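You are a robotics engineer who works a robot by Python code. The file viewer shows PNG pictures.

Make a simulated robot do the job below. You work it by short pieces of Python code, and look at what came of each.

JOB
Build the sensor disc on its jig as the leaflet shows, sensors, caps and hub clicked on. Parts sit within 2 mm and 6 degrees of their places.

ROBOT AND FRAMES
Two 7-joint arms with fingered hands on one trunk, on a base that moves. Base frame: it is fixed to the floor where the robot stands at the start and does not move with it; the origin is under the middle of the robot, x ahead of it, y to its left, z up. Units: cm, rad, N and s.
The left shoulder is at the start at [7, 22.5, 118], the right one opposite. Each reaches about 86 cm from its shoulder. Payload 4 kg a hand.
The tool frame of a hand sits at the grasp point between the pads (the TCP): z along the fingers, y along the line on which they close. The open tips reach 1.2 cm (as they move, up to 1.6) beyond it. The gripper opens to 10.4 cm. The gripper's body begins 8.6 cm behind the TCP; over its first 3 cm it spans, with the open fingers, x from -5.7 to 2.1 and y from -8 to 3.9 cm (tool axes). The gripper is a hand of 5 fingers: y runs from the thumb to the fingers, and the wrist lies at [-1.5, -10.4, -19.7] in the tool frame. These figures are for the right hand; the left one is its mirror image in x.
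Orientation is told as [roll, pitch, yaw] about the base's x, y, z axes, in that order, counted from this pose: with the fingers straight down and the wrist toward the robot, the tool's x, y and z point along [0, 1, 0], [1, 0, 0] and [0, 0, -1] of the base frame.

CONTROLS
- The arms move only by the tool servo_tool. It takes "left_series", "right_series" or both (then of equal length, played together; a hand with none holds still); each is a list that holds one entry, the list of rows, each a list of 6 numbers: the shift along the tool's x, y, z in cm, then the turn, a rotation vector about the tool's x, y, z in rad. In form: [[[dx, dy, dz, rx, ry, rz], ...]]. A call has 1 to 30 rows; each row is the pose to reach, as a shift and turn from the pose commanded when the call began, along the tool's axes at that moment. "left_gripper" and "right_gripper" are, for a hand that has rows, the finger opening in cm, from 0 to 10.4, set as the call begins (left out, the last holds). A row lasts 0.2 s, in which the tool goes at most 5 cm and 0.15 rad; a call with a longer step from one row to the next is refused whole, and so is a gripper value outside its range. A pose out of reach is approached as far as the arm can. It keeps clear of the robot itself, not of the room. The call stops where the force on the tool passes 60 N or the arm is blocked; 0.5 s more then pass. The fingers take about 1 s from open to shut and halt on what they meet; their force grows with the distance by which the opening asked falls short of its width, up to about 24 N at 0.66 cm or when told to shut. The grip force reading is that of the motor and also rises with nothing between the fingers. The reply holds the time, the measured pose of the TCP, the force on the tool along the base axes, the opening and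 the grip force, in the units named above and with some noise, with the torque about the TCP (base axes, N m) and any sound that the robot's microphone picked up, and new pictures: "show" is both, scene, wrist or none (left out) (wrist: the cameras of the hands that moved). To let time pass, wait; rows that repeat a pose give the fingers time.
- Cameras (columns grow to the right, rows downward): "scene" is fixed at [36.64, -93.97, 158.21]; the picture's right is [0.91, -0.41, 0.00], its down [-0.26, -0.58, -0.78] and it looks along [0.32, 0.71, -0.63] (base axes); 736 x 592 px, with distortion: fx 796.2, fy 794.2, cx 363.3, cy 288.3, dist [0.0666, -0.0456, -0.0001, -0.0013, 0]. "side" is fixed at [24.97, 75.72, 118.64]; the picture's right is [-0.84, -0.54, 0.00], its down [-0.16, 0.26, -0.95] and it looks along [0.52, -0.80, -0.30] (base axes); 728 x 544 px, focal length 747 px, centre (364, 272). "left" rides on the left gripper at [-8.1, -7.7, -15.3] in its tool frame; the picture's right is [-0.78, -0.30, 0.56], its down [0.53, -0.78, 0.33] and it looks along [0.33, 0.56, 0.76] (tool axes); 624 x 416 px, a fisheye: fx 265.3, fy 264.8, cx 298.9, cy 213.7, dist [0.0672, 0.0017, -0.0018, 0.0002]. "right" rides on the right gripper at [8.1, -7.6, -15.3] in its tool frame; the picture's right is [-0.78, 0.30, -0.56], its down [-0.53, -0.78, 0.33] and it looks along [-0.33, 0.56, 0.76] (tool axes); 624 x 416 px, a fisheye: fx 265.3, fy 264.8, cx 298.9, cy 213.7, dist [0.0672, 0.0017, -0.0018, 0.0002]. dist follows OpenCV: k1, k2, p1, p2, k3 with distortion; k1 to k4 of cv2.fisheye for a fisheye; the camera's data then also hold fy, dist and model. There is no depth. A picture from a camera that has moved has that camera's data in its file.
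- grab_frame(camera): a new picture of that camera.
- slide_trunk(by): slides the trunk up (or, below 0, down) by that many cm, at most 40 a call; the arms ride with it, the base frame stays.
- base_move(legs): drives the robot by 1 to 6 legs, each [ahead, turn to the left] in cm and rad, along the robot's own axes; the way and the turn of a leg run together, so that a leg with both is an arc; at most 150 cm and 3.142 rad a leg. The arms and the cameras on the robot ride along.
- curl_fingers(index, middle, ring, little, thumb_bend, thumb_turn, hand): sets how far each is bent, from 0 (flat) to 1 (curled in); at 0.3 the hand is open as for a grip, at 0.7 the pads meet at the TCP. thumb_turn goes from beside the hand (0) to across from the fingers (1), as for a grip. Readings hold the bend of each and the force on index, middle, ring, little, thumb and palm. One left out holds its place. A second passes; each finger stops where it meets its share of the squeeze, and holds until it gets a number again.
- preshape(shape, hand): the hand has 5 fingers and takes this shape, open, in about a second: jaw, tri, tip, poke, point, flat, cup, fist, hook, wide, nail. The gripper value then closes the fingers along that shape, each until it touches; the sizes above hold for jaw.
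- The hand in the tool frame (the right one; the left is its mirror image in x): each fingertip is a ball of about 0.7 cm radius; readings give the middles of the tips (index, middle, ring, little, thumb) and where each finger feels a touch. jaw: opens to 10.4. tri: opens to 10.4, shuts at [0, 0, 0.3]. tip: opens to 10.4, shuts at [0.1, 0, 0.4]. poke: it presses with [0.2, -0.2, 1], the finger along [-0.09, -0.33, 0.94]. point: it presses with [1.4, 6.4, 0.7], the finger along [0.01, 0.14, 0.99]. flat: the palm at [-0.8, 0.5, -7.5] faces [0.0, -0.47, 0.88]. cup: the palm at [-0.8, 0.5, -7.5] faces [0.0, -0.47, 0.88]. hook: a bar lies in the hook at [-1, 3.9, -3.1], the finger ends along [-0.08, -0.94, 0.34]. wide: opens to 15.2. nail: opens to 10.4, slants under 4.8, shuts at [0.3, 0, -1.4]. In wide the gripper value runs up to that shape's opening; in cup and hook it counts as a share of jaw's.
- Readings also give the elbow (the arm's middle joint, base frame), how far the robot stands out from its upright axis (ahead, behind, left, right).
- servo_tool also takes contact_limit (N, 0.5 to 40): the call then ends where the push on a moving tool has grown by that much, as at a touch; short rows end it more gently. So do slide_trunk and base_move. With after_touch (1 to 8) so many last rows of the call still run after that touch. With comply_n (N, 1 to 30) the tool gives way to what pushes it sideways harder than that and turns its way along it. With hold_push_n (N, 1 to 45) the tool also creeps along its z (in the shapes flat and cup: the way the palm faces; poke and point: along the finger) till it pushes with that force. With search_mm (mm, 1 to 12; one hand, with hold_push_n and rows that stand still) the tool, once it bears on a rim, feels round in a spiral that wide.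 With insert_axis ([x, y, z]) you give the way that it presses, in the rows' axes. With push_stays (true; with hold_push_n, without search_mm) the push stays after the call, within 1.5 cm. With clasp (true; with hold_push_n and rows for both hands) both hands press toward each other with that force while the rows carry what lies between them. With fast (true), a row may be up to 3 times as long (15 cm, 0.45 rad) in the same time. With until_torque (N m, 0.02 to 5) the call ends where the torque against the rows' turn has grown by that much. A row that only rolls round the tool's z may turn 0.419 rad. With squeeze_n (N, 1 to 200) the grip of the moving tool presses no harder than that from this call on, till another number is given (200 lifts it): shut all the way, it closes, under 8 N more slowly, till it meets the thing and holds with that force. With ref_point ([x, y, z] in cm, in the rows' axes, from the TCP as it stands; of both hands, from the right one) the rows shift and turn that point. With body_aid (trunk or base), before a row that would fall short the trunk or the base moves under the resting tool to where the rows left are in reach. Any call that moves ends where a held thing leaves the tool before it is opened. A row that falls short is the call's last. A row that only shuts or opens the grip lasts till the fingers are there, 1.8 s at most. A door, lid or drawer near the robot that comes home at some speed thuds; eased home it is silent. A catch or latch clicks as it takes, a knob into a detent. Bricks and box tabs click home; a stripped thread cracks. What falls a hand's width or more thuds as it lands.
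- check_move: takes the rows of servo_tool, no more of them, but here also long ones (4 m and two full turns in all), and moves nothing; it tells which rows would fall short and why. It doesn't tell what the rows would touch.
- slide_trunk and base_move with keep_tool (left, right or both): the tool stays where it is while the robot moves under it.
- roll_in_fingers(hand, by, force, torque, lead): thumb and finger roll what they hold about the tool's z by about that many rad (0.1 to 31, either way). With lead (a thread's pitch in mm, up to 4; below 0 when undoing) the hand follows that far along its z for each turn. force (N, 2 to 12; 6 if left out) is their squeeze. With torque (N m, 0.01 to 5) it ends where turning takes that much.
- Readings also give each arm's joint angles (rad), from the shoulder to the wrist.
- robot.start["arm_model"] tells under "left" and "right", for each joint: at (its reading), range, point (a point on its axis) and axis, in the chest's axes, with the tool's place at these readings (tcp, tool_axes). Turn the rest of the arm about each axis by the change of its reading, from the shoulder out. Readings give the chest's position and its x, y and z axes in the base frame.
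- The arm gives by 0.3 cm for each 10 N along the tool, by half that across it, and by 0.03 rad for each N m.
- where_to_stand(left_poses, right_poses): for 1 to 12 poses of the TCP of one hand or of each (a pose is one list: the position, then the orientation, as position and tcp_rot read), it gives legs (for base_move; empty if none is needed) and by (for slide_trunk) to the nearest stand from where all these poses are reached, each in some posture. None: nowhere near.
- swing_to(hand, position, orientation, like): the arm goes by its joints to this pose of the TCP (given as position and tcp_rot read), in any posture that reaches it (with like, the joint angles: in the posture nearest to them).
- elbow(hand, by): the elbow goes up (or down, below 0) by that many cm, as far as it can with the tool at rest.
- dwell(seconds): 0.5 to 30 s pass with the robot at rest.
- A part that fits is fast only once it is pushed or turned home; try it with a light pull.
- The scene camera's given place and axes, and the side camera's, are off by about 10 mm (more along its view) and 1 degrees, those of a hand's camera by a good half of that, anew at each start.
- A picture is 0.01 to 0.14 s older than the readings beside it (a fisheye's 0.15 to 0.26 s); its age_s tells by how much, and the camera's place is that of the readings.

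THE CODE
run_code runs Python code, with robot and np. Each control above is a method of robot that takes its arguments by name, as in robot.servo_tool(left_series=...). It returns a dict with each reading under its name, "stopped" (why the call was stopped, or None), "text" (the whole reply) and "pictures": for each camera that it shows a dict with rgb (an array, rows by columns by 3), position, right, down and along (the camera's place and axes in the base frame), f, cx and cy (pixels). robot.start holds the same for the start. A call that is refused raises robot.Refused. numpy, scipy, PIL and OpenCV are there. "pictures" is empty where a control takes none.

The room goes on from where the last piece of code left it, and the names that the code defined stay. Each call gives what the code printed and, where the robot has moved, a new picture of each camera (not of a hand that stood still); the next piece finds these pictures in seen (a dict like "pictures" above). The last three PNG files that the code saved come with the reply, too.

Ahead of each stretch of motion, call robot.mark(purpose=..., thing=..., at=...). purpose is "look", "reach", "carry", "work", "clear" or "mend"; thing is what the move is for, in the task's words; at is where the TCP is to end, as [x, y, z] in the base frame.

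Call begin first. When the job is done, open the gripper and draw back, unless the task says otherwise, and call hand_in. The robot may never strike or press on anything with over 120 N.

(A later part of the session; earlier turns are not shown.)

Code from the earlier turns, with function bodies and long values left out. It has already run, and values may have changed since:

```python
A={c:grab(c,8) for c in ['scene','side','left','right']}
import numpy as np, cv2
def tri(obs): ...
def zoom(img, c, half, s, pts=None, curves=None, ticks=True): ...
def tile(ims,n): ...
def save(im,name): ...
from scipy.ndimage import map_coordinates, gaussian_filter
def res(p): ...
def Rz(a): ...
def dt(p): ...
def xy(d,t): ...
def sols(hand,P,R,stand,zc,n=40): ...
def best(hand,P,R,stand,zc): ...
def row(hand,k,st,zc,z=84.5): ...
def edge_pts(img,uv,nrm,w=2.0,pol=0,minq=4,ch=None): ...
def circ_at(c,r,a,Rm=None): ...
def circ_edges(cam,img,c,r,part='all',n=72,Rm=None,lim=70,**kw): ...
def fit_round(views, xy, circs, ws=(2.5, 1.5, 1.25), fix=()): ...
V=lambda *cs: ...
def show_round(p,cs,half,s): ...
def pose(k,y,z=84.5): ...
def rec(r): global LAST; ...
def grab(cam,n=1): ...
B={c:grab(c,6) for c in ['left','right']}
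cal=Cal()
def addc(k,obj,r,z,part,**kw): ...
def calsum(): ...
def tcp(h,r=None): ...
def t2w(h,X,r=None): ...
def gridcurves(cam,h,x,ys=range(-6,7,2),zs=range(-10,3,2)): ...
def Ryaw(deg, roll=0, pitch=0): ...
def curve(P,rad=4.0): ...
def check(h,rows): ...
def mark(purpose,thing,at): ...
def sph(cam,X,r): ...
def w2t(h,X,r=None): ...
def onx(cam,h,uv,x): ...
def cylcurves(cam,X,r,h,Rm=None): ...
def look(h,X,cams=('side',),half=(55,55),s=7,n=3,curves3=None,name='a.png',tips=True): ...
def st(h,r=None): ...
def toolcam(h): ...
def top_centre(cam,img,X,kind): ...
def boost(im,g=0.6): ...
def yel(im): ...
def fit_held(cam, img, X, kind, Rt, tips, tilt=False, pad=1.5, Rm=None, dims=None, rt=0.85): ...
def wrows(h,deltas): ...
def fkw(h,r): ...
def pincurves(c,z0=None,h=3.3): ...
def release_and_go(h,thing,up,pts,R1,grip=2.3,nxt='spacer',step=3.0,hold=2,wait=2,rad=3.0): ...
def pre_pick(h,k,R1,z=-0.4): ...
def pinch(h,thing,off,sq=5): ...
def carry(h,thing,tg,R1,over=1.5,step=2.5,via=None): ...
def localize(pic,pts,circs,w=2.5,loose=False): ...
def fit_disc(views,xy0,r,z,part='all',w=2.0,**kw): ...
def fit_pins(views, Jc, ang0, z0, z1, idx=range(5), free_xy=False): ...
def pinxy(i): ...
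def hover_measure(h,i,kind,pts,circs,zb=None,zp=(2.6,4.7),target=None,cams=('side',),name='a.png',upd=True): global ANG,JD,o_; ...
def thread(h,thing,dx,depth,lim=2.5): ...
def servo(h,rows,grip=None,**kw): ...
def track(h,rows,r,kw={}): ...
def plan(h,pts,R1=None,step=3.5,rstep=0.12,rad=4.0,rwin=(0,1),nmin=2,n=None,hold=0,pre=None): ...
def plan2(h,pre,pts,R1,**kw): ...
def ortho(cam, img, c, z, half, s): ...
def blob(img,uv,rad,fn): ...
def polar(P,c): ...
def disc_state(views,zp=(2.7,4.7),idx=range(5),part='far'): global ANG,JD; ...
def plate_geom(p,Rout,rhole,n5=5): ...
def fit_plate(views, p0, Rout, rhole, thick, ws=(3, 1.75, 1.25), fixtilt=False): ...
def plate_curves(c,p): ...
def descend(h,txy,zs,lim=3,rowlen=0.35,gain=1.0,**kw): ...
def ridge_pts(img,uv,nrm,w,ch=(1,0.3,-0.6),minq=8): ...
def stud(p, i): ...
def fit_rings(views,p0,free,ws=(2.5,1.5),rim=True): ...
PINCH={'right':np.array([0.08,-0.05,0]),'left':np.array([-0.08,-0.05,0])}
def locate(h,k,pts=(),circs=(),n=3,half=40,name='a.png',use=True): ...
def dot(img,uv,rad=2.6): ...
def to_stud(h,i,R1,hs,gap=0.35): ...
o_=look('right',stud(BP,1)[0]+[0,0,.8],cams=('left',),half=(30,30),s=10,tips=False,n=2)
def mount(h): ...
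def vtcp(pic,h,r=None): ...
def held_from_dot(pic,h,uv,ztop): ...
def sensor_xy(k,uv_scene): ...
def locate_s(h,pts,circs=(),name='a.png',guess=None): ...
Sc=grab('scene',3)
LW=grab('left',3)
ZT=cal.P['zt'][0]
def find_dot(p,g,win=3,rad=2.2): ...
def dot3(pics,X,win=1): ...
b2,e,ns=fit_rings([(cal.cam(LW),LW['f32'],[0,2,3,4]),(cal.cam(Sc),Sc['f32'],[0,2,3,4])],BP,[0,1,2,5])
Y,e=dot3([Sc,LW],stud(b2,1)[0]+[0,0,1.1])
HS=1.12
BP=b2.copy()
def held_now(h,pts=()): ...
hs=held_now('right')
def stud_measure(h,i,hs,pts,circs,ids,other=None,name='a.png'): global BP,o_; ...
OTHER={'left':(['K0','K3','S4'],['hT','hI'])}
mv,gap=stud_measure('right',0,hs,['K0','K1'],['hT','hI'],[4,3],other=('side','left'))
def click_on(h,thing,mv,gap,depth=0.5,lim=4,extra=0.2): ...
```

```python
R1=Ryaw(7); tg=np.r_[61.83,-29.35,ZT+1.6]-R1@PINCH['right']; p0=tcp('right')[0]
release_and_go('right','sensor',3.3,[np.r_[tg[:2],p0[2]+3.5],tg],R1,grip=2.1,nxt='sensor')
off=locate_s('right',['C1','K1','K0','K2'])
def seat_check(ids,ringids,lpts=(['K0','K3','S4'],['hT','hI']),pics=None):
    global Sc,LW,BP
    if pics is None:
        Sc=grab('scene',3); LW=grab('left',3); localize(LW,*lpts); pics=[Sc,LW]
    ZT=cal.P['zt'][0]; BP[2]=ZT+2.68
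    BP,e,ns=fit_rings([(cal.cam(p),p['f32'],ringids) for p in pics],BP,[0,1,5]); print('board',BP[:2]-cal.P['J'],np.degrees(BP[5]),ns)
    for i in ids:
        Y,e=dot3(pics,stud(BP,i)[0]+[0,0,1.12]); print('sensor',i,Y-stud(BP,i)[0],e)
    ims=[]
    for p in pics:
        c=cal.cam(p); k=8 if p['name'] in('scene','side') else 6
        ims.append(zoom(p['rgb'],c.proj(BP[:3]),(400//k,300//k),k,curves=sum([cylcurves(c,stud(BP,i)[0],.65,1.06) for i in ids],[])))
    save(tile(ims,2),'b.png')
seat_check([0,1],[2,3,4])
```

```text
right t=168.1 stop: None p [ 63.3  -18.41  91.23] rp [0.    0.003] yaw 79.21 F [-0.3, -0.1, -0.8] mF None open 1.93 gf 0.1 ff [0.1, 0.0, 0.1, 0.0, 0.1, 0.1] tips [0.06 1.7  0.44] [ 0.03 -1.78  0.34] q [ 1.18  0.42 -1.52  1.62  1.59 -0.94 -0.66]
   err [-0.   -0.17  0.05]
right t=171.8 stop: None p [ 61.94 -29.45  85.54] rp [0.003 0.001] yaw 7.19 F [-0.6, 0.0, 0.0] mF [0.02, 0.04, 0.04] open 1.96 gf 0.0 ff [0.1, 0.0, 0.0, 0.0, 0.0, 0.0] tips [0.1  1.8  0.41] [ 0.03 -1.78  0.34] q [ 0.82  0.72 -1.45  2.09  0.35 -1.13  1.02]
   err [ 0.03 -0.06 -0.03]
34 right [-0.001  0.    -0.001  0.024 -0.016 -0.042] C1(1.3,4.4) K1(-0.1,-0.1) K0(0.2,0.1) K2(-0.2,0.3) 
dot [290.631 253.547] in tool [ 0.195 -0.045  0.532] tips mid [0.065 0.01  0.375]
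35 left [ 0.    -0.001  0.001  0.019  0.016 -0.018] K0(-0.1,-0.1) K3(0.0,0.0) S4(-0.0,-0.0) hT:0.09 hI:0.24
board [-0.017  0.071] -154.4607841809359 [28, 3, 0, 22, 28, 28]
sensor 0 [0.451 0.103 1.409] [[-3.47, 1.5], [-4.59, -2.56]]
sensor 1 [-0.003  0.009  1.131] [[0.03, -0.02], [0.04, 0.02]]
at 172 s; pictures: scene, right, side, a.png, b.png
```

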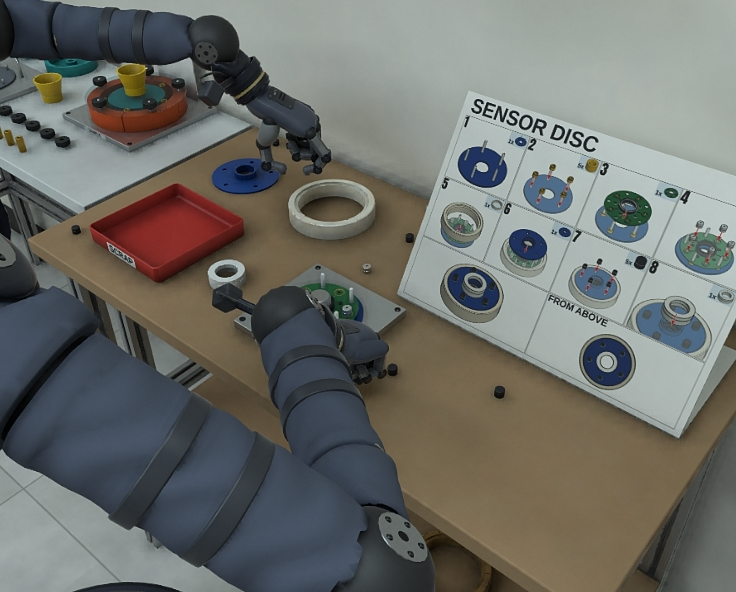

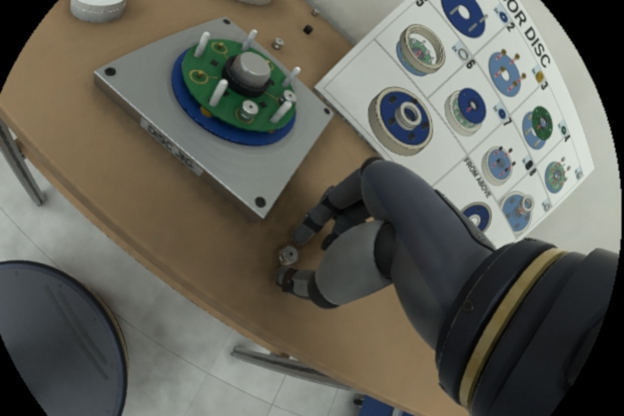

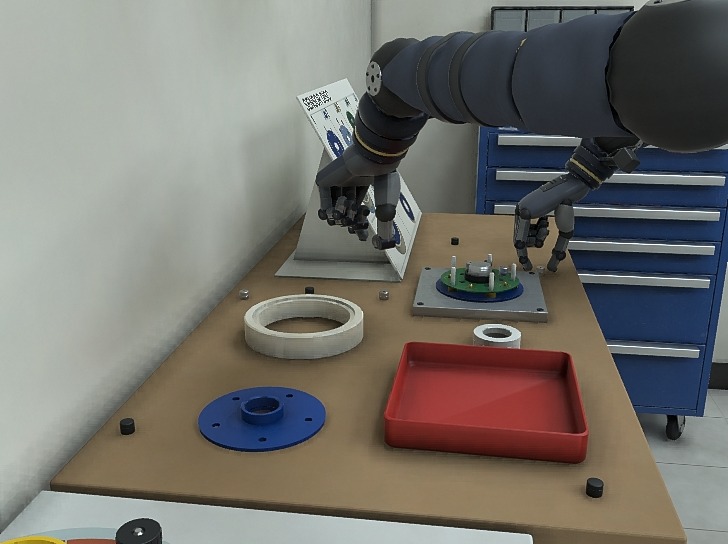

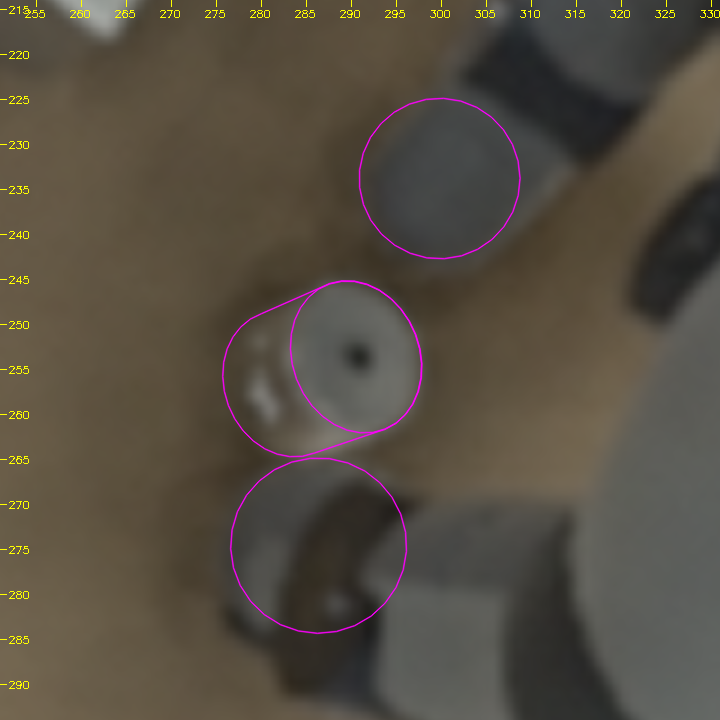

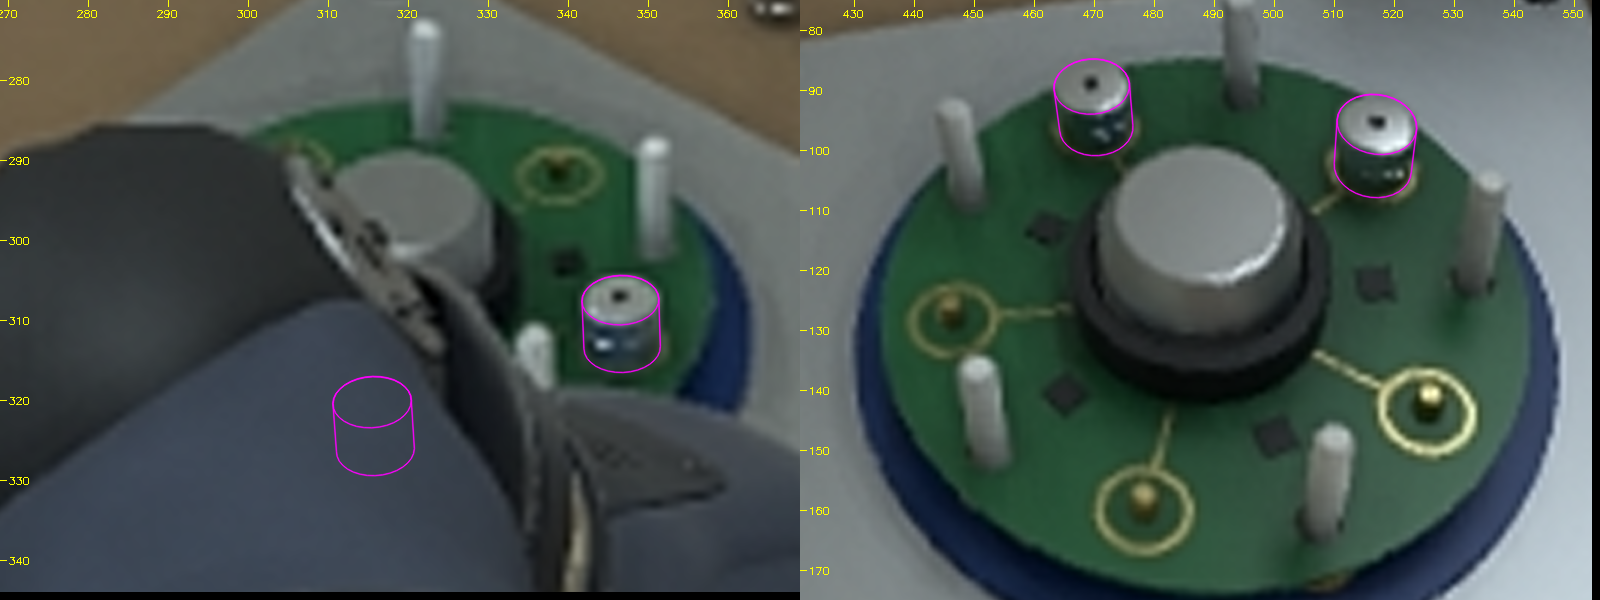

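```python
cal.views[34]['pts'].pop('C1',None)
r=pinch('right','sensor',np.array([0.2,-0.06]),sq=7)
hs=held_now('right')
r=to_stud('right',4,Ryaw(7),hs)
mv,gap=stud_measure('right',4,hs,['K0','K3'],['hT','hI','rT'],[3],other=('side','left'))
```

```text
right t=173.3 stop: None p [ 61.88 -29.25  85.27] rp [0.003 0.001] yaw 7.19 F [-0.6, 0.2, 2.0] mF [0.06, -0.12, 2.05] open 2.24 gf 0.1 ff [2.5, 0.1, 0.1, 0.0, 0.0, 0.1] tips [-0.09  1.75  0.42] [-0.04 -1.83  0.17] q [ 0.81  0.71 -1.45  2.08  0.34 -1.12  1.03]
   >> ['right_touch: [[0.31, 1.9, 1.18], -, -, -, -]']
right t=175.0 stop: None p [ 61.84 -29.43  85.31] rp [0.003 0.001] yaw 7.19 F [-0.3, -0.3, 3.7] mF [0.07, -0.25, 1.81] open 0.88 gf 7.4 ff [8.5, 0.0, 0.0, 0.1, 7.5, 0.0] tips [0.18 0.98 0.39] [ 0.   -1.26  0.37] q [ 0.81  0.72 -1.45  2.08  0.34 -1.12  1.03]
   >> ['right_touch: [[0.21, 0.73, 0.61], -, -, -, [0.07, -0.84, 0.43]]']
held [-0.009 -0.078  0.216] [294.933 254.361]
right t=177.6 stop: None p [ 61.21 -13.89  90.95] rp [-0.007 -0.001] yaw 6.67 F [-0.8, -0.4, 0.0] mF None open 0.92 gf 7.5 ff [6.1, 0.0, 0.0, 0.0, 6.2, 0.1] tips [0.07 0.91 0.38] [ 0.   -1.26  0.37] q [ 0.93  0.22 -1.43  1.89  0.39 -1.44  1.1 ]
   >> ['right_touch: [[0.09, 0.51, 0.43], -, -, -, [0.09, -0.8, 0.28]]']
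   err [-0.01  0.02 -0.05]
right t=178.7 stop: None p [ 61.25 -13.93  89.48] rp [-0.005 -0.002] yaw 6.67 F [0.0, 0.6, -0.5] mF None open 0.92 gf 7.5 ff [6.2, 0.0, 0.1, 0.1, 6.2, 0.0] tips [0.07 0.91 0.38] [ 0.   -1.26  0.37] q [ 0.92  0.23 -1.46  1.87  0.37 -1.4   1.11]
   >> ['right_touch: [[0.11, 0.53, 0.47], -, -, -, [0.16, -0.72, 0.37]]']
   err [ 0.03 -0.02 -0.1 ]
   off line [ 0.03 -0.03]
right t=179.6 stop: None p [ 61.23 -13.82  88.91] rp [-0.007 -0.002] yaw 6.67 F [0.1, 0.0, -1.0] mF [0.05, 0.05, -0.21] open 0.92 gf 7.0 ff [6.2, 0.0, 0.0, 0.0, 6.2, 0.0] tips [0.07 0.91 0.38] [ 0.   -1.26  0.37] q [ 0.91  0.23 -1.47  1.86  0.36 -1.39  1.12]
   >> ['right_touch: [[0.08, 0.51, 0.37], -, -, -, [0.08, -0.65, 0.28]]']
   err [ 0.04  0.07 -0.01]
37 right [ 0.     0.    -0.     0.032  0.037  0.02 ] K0(-0.0,-0.0) K3(0.1,0.0) hT:0.10 hI:0.15 rT:0.11
board [-0.045  0.009] -0.34 0.09 [24]
dot [294.863 253.787] tool [ 0.022 -0.036  0.216] move [-0.06  -0.025] gap 0.42
38 left [ 0.001 -0.001  0.001  0.009  0.008 -0.02 ] K0(-0.1,0.0) K3(0.0,0.0) S4(-0.0,0.0) hT:0.08 hI:0.23
at 180 s; pictures: scene, right, side, a.png
```

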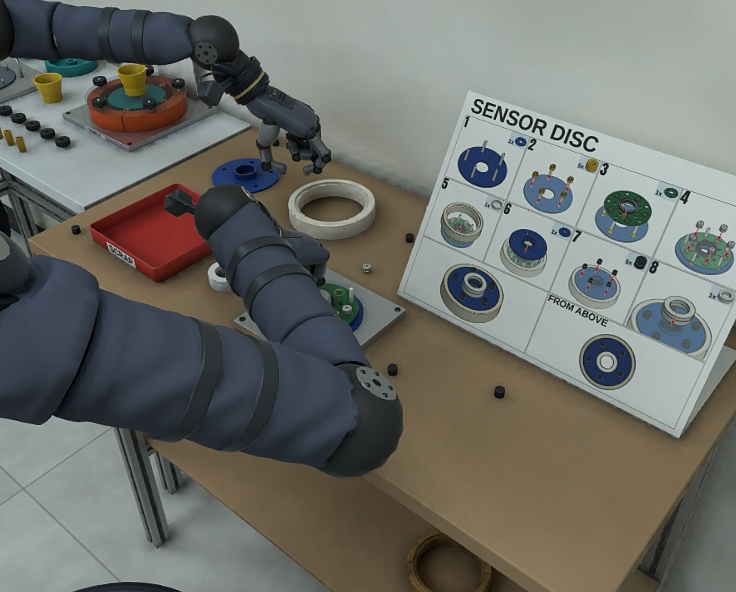

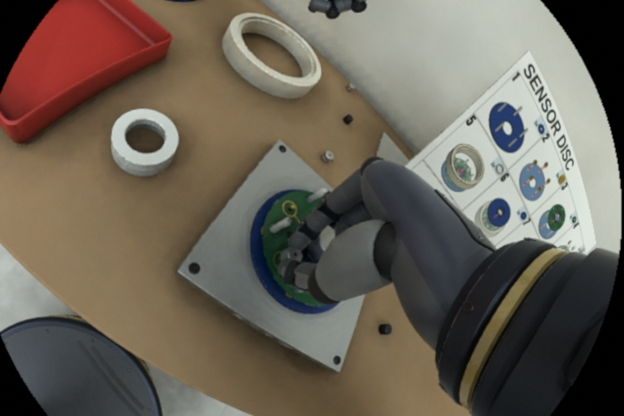

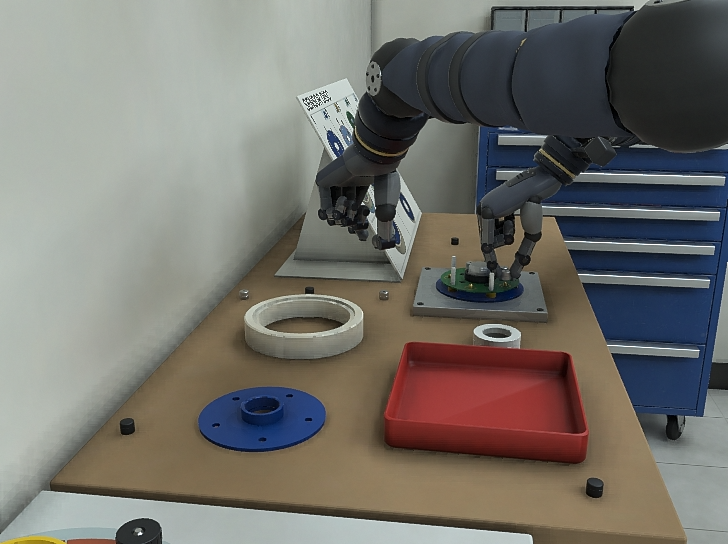

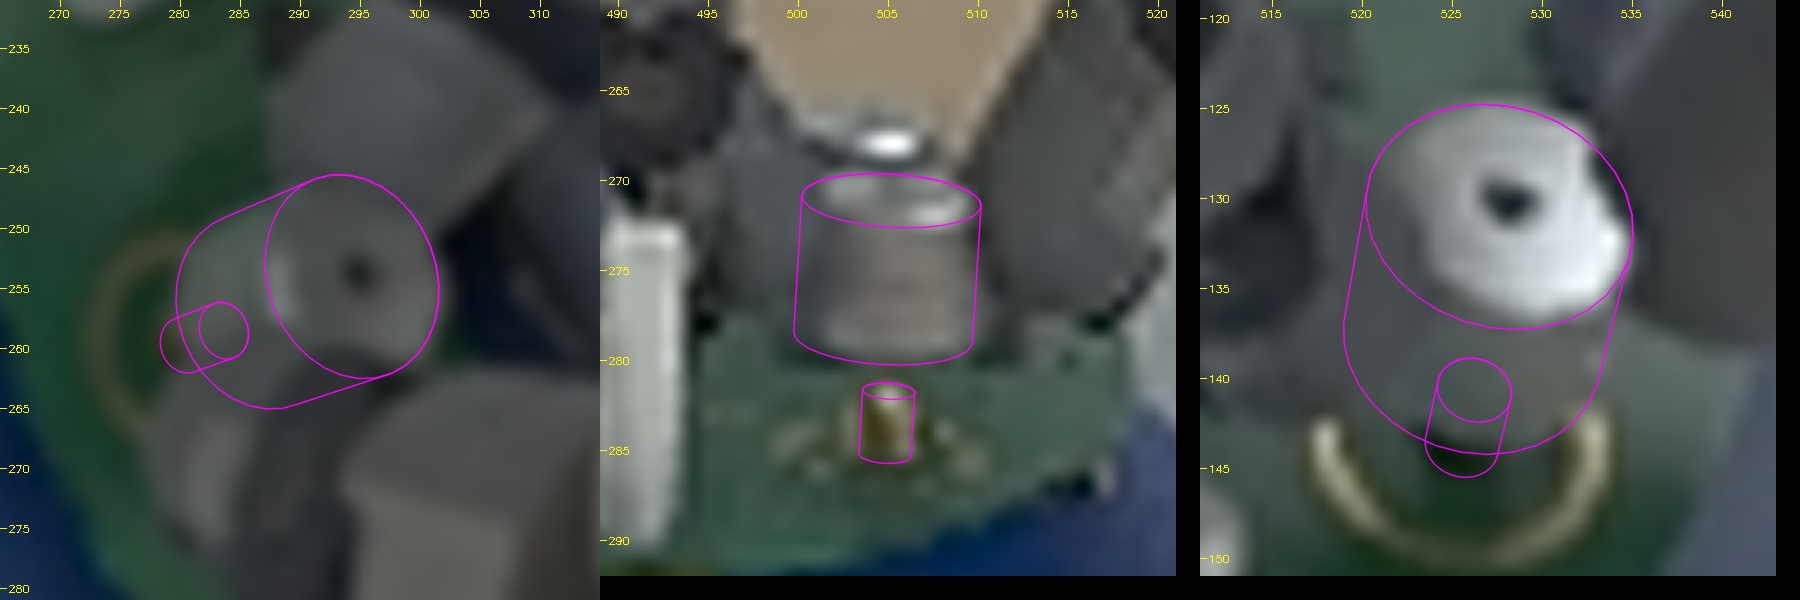

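```python
r=click_on('right','sensor',np.array([0.02,0.0]),0.45)
```

```text
right t=182.1 stop: stopped in row 8 (right hand): the force on the tool changed by as much as was asked; the commanded pose now lies on the row's line, as far along as the tool got p [ 61.32 -13.89  87.93] rp [-0.005 -0.002] yaw 6.67 F [0.2, -0.3, 0.7] mF None open 0.89 gf 7.2 ff [4.5, 0.0, 0.1, 0.0, 4.4, 0.0] tips [0.24 0.68 0.26] [ 0.11 -1.02  0.21] q [ 0.89  0.23 -1.48  1.84  0.34 -1.37  1.12]
   >> ['right_touch: [[0.23, 0.52, 0.34], -, -, -, [0.13, -0.67, 0.2]]', 'heard: snap', "stopped in row 8 (right hand): the force on the tool changed by as much as was asked; the commanded pose now lies on the row's line, as far along as the tool got"]
   off line [ 0.07 -0.07]
above seat -0.03 True
at 182 s; pictures: scene, right, side
```

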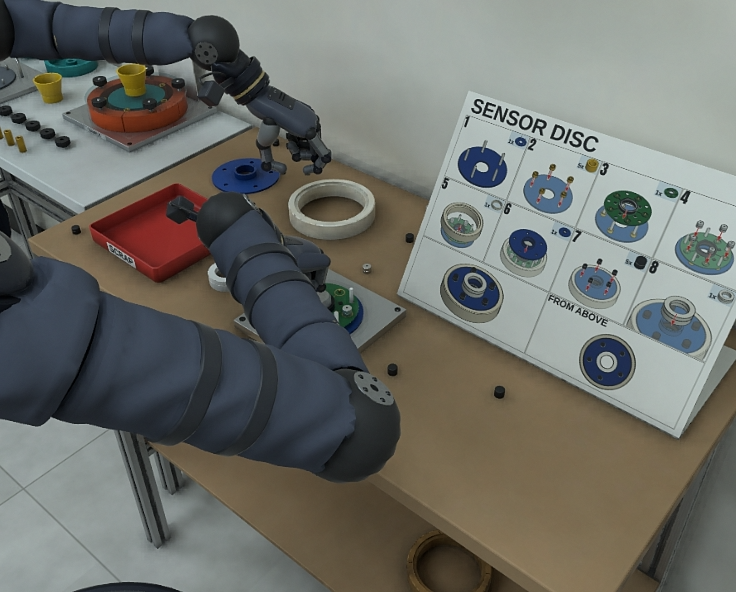

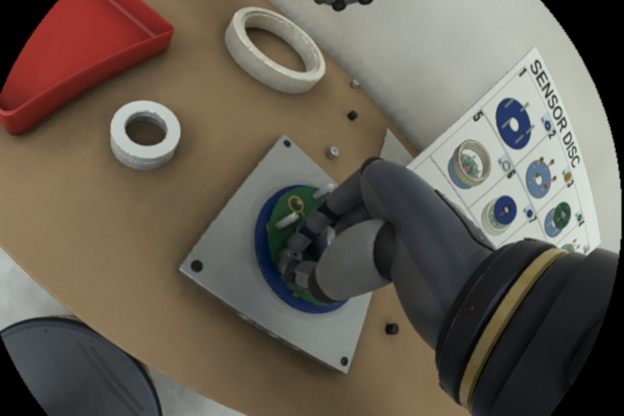

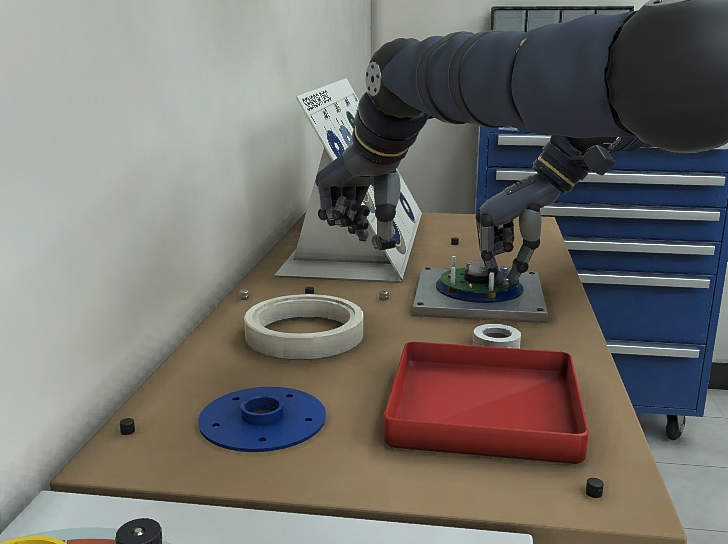

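```python
p0=tcp('right')[0]; tg=np.r_[xy(54,-64),ZT+7]
release_and_go('right','sensor',3.4,[tg],Ryaw(55),grip=2.1,nxt='cap',step=4,hold=2)
RW=grab('right',3); localize(RW,['K0','K1','K2','C1','C2'],['hT','hI'])
seat_check([0,1,4],[2,3])
cB=cal.cam(B['right']); cS=cal.cam(A['side']); cL=cal.cam(B['left'])
save(tile([zoom(B['right']['rgb'],(270,225),(70,50),6),zoom(A['side']['rgb'],(100,420),(100,110),3.5),zoom(LW['rgb'],(250,130),(70,70),5),zoom(A['scene']['rgb'],(255,125),(60,45),7)],2),'a.png')
for nm,c,uvs,z in [('back edge side',cS,[(51,483),(305,213),(180,346)],ZT),('back edge scene',cal.cam(A['scene']),[(252,127),(420,195)],ZT)]:
    print(nm,[dt(c.onz(np.array(u,float),z)).round(2) for u in uvs])
print({k:dt(cal.P[k]).round(2) for k in ('S5','C4','C3','C5','S4','ring','cover','hub')})
```

```text
right t=184.4 stop: None p [ 61.21 -13.87  91.17] rp [-0.005 -0.002] yaw 6.67 F [0.2, -0.2, 0.5] mF None open 1.87 gf 0.0 ff [0.1, 0.0, 0.0, 0.0, 0.0, 0.0] tips [0.02 1.79 0.33] [ 0.01 -1.87  0.31] q [ 0.93  0.22 -1.43  1.89  0.39 -1.44  1.1 ]
   err [-0.12  0.02 -0.14]
right t=187.1 stop: None p [ 75.94 -35.53  90.84] rp [0.001 0.   ] yaw 55.09 F [-0.7, 0.7, -0.2] mF [0.31, -0.4, -0.09] open 1.88 gf 0.0 ff [0.0, 0.0, 0.1, 0.0, 0.0, 0.1] tips [0.02 1.79 0.33] [ 0.01 -1.87  0.31] q [ 1.11  0.73 -1.35  1.45  1.68 -0.94 -0.77]
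   err [ 0.05 -0.13 -0.13]
39 right [ 0.001  0.001  0.    -0.032 -0.014  0.019] K0(-0.1,-0.3) K1(-0.1,-0.1) K2(0.4,0.0) C1(-0.0,0.0) C2(-0.1,0.0) hT:0.01 hI:0.03
40 left [ 0.    -0.001  0.001  0.014 -0.006 -0.02 ] K0(-0.1,-0.0) K3(0.0,-0.0) S4(0.0,0.0) hT:0.07 hI:0.14
board [0.009 0.077] -155.01003671554207 [28, 20, 22, 28]
sensor 0 [0.009 0.001 1.113] [[-0.02, 0.01], [-0.02, -0.01]]
sensor 1 [-0.005  0.018  1.137] [[0.03, -0.02], [0.04, 0.02]]
sensor 4 [0.008 0.006 1.09 ] [[0.04, -0.01], [0.05, 0.03]]
back edge side [array([87.52,  9.31]), array([ 87.46, -86.21]), array([ 87.49, -18.73])]
back edge scene [array([87.1 ,  9.33]), array([ 88.11, -31.39])]
{'S5': array([ 84.88, -35.72]), 'C4': array([85.  ,  0.61]), 'C3': array([ 76.33, -38.27]), 'C5': array([44.03,  4.47]), 'S4': array([ 65.87, -38.25]), 'ring': array([ 73.83, -23.93]), 'cover': array([73.41, -3.59]), 'hub': array([ 51.01, -23.66])}
at 187 s; pictures: scene, right, side, b.png, a.png
```

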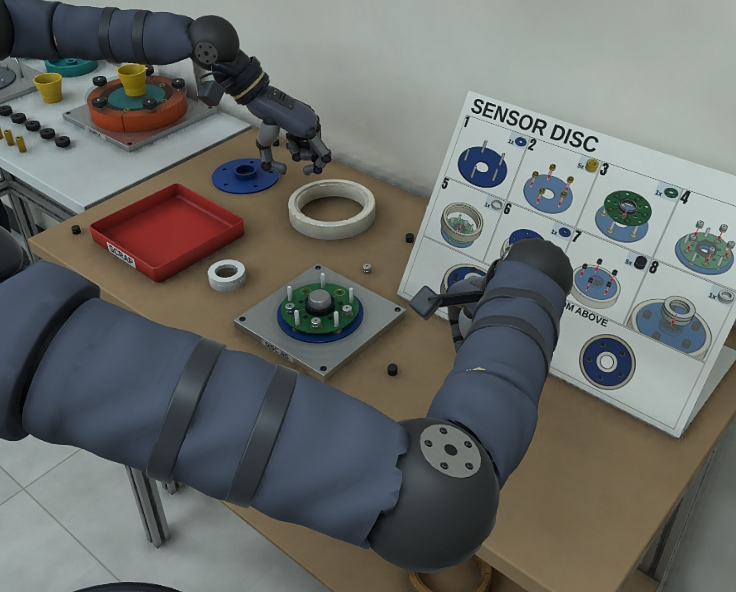

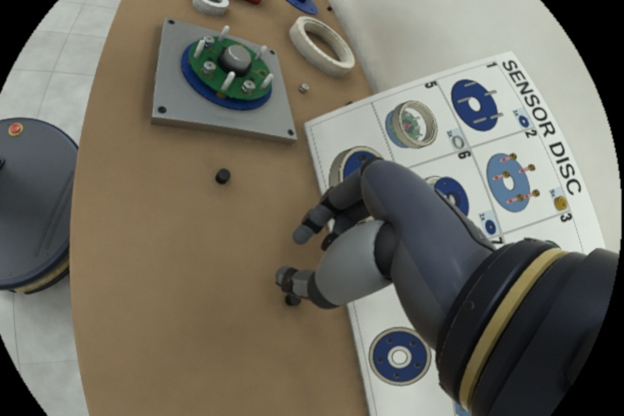

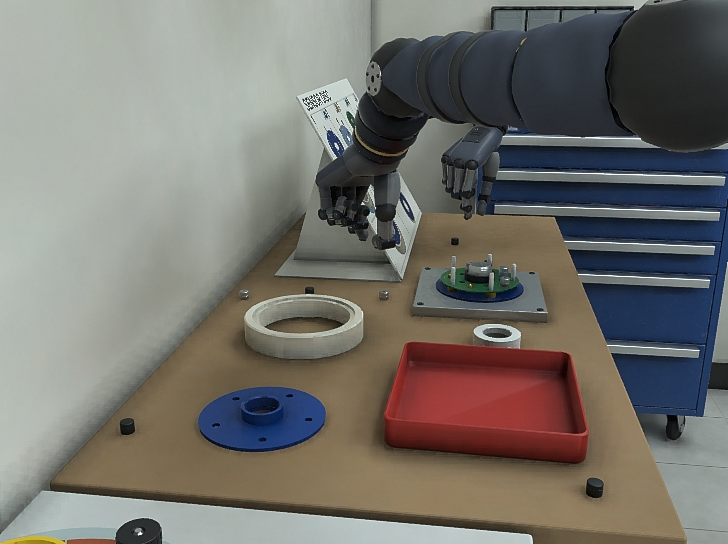

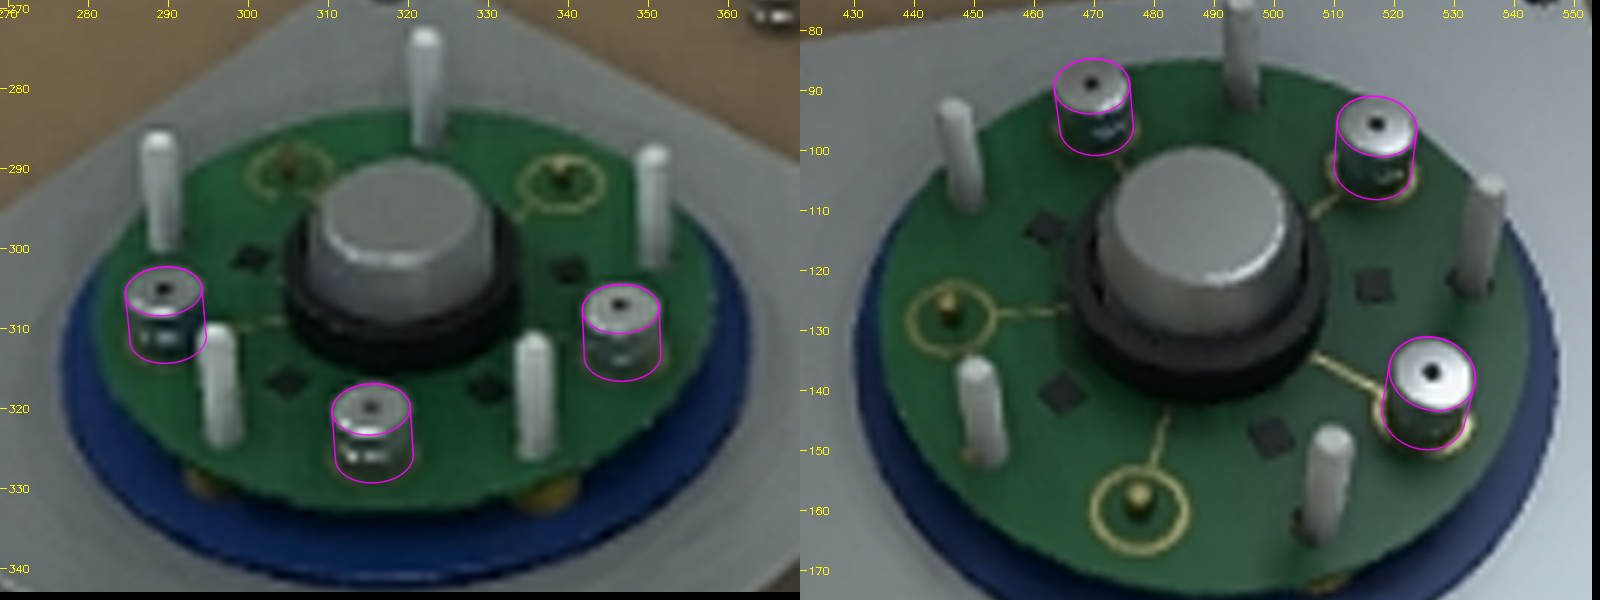

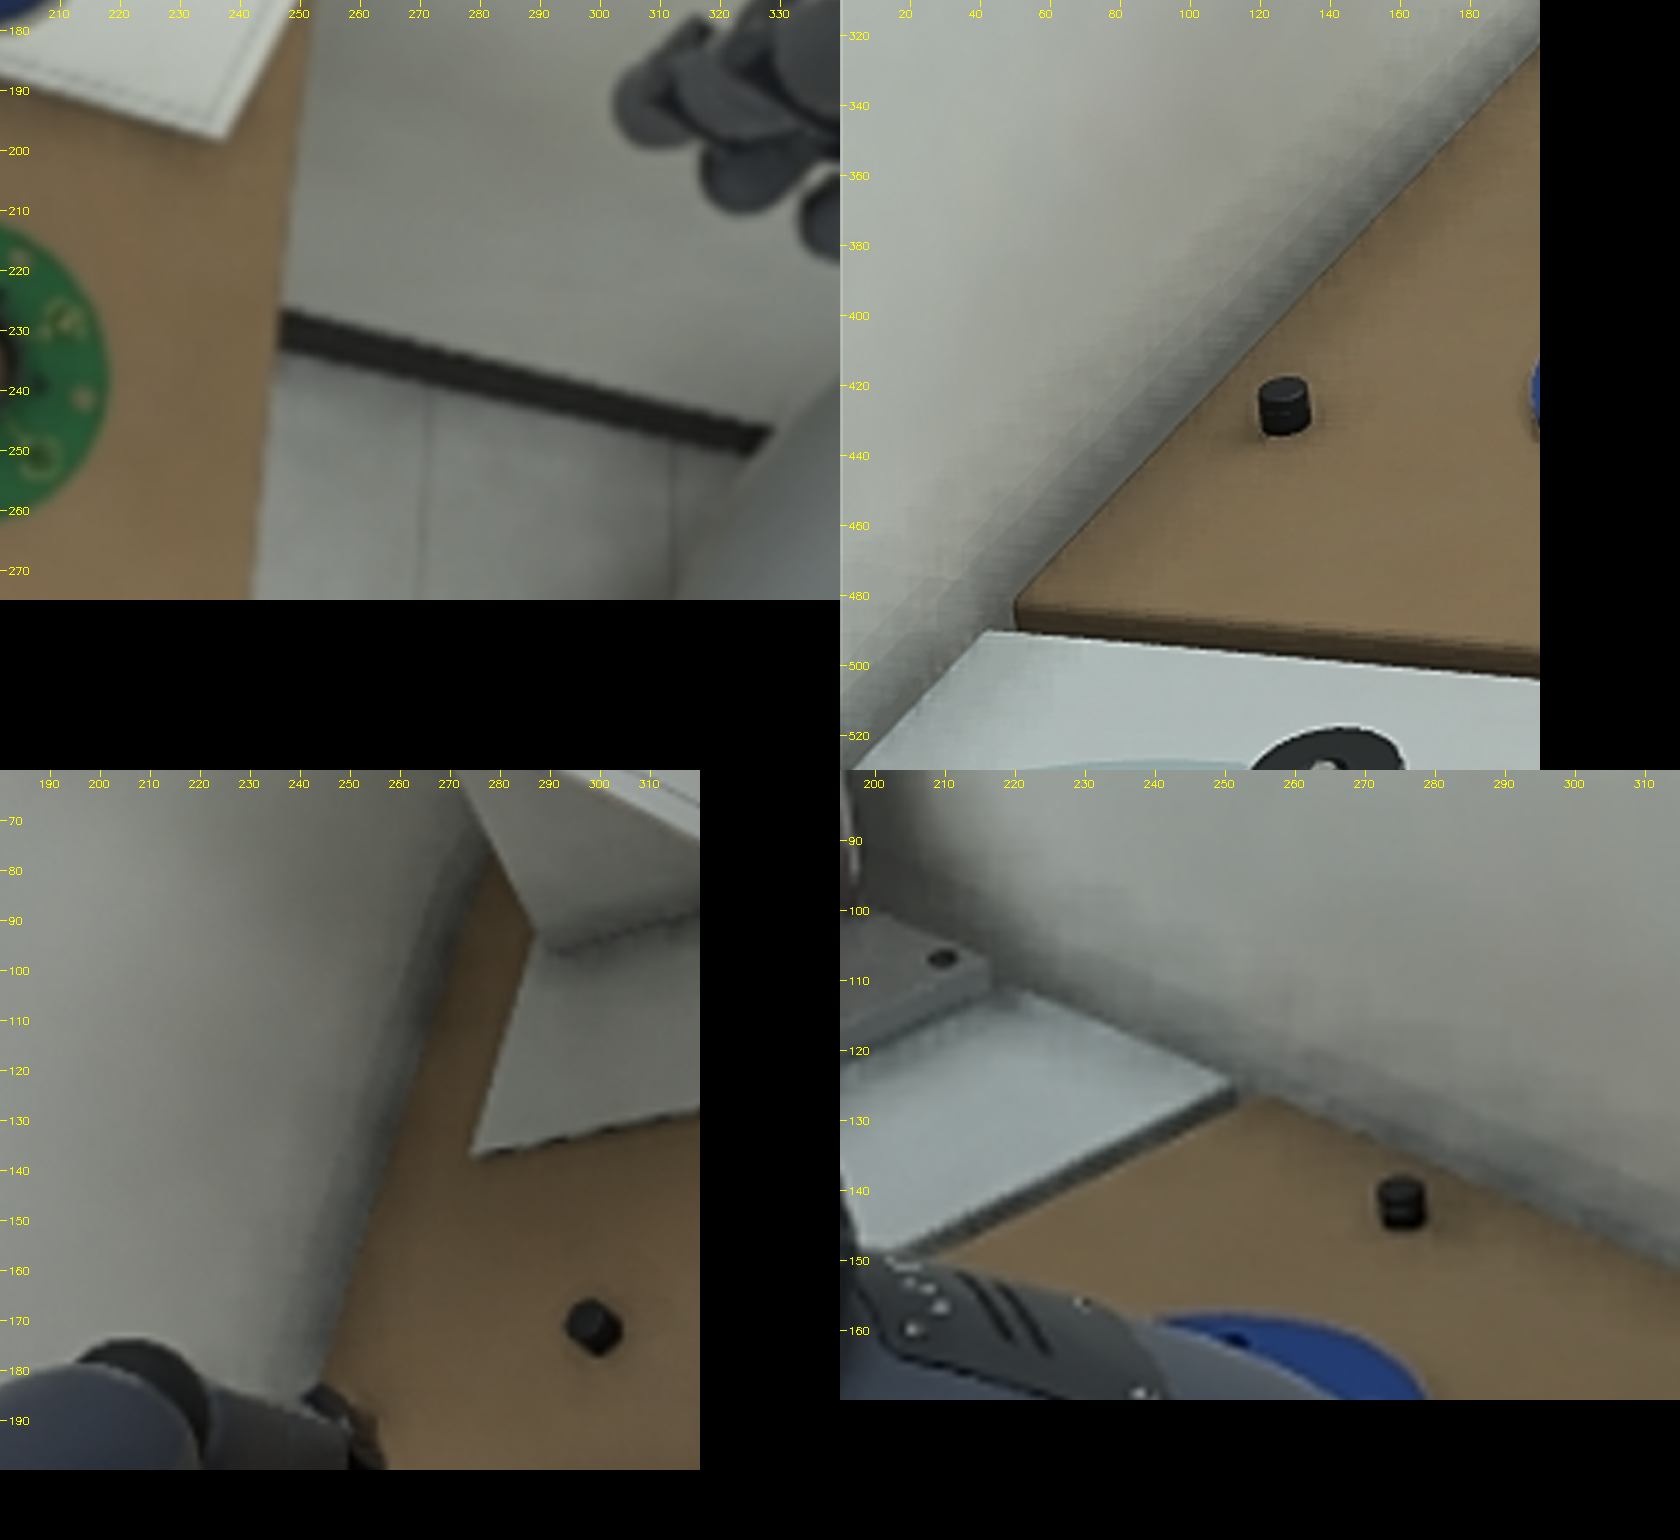

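```python
for u in [(250,234),(285,242.6),(320,250.6)]: print('floor',dt(cB.onz(np.array(u,float),0)).round(2))
for u in [(250,227),(325,245.5)]: print('top',[dt(cB.onz(np.array(u,float),z)).round(1) for z in (6,8,10)])
for u in [(34,470),(100,404),(160,344)]: print('band side',dt(cS.onz(np.array(u,float),ZT)).round(2))
for u in [(265,122.5),(300,136)]: print('band scene',dt(cal.cam(A['scene']).onz(np.array(u,float),ZT)).round(2))
print('other table',dt(tri([(cS,np.array([42,490.5])),(cal.cam(A['scene']),np.array([252,124.5]))])))
# room corner: vertical line in the side and left pictures
def hline(c,uv): d=c.ray(np.array(uv,float))[:2]; return c.t[:2],d/np.linalg.norm(d)
p1,d1=hline(cS,(372.5,100)); p2,d2=hline(cL,(534,50)); s=np.linalg.solve(np.c_[d1,-d2],p2-p1); print('corner',dt(p1+s[0]*d1), dt(cL.onz(np.array([531,65.]),0)))
save(tile([zoom(B['left']['rgb'],(540,55),(50,50),7),zoom(A['side']['rgb'],(380,100),(50,50),7)],2),'a.png')
```

```text
floor [  88.67 -126.92]
floor [  88.37 -150.86]
floor [  88.22 -178.67]
top [array([  90.5, -124. ]), array([  89.6, -123.2]), array([  88.8, -122.3])]
top [array([  90.2, -178.1]), array([  89.4, -176.5]), array([  88.6, -174.8])]
band side [89.95  7.75]
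band side [89.98 -3.99]
band side [ 90.03 -18.95]
band scene [90.05  8.74]
band scene [90.41 -0.55]
other table [87.852 10.188]
corner [  87.696 -191.865] [  88.5   -190.773]
at 187 s; pictures: a.png
```

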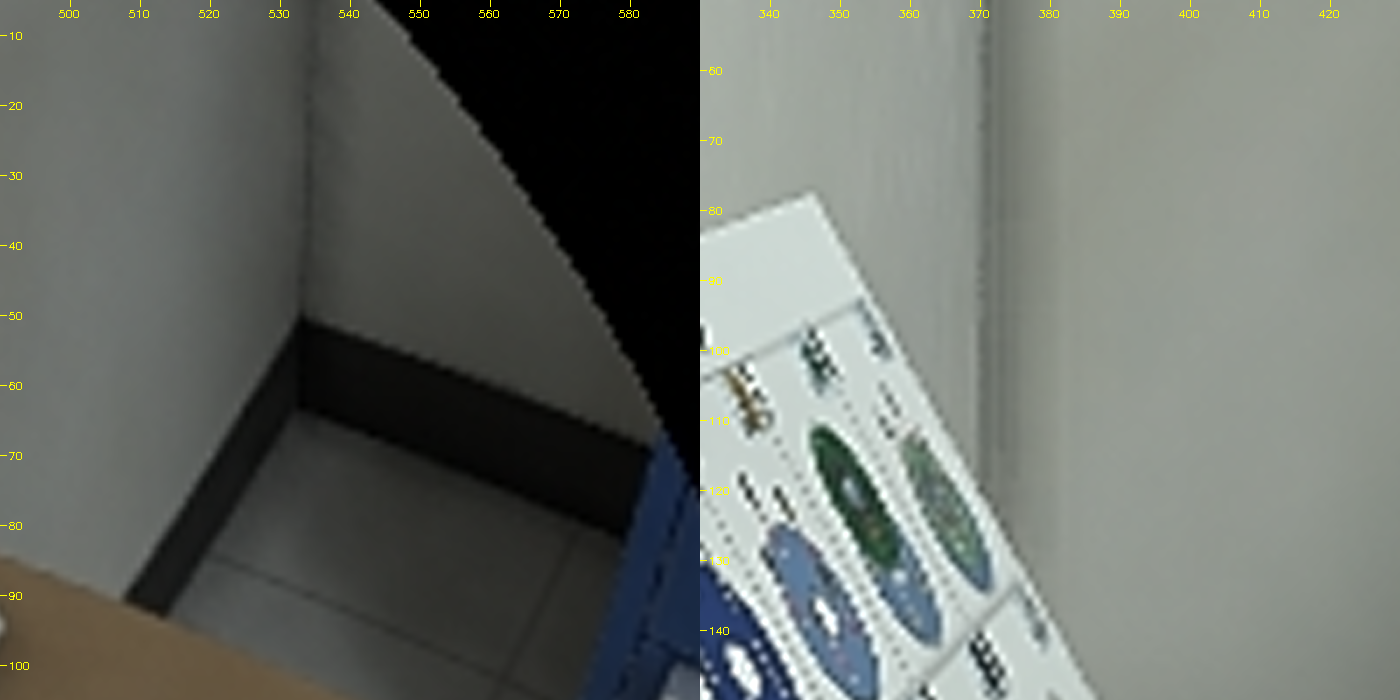

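```python
for u in [(370.3,60),(370.3,110)]:
    p1,d1=hline(cS,u); a=dt(p1); b=dt(p1+d1)-a; print('wall d at corner',a[0]+b[0]*(-192.5-a[1])/b[1])
Xc=cL.onz(np.array([532.5,63.5]),0); print(dt(Xc),[ (z,cL.proj(np.r_[xy(89.6,-192),z]).round(1)) for z in (7,8,9,10)])
mark('reach','sensor',np.r_[cal.P['S4'],ZT+1.6])
r=rec(robot.preshape(shape='tip',hand='left'))
Y,e=dot3([Sc,LW],np.r_[cal.P['S4'],ZT+1.12]); S4=cal.cam(LW).onz(find_dot(LW,cal.cam(LW).proj(Y),1),ZT+HS)[:2]; print(Y,S4)
R1=Ryaw(-43); tg=np.r_[S4,ZT+1.6]-R1@PINCH['left']
rows=plan('left',[tg+[0,0,6],tg],R1,step=2.5,rad=5,rwin=(0,0.7),hold=2); print(check('left',rows))
r=servo('left',rows,grip=2.1)
off=locate_s('left',['K2','K3','K0'])
```

```text
wall d at corner 88.54814235284877
wall d at corner 88.50311123010204
[  88.162 -192.538] [(7, array([530.7,  54.6])), (8, array([530.8,  53.3])), (9, array([530.9,  52. ])), (10, array([531. ,  50.7]))]
[75.837 -7.001 85.171] [75.835 -7.024]
every row is in reach
left fingertips at the last pose, as now bent (base frame): [[81.4, -8.8, 85.4], [75.8, -6.0, 90.5], [76.0, -4.4, 91.2], [76.2, -3.3, 91.9], [70.2, -5.1, 85.5]]
left t=191.0 stop: None p [75.9  -7.05 85.55] rp [-0.003  0.   ] yaw -42.89 F [0.4, -0.6, -0.1] mF [-0.03, 0.02, -0.25] open 2.09 gf 0.0 ff [0.0, 0.0, 0.0, 0.0, 0.0, 0.0] tips [0.02 1.8  0.38] [ 0.11 -1.82  0.35] q [ 0.84  0.66 -1.17  1.59  0.7  -0.92  0.55]
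   err [-0.01 -0.09 -0.02]
41 left [-0.     0.     0.     0.013 -0.036  0.055] K2(0.0,-0.2) K3(-0.0,0.0) 
dot [295.676 275.49 ] in tool [-0.095 -0.096  0.499] tips mid [ 0.065 -0.01   0.365]
at 191 s; pictures: scene, left, side, a.png
```

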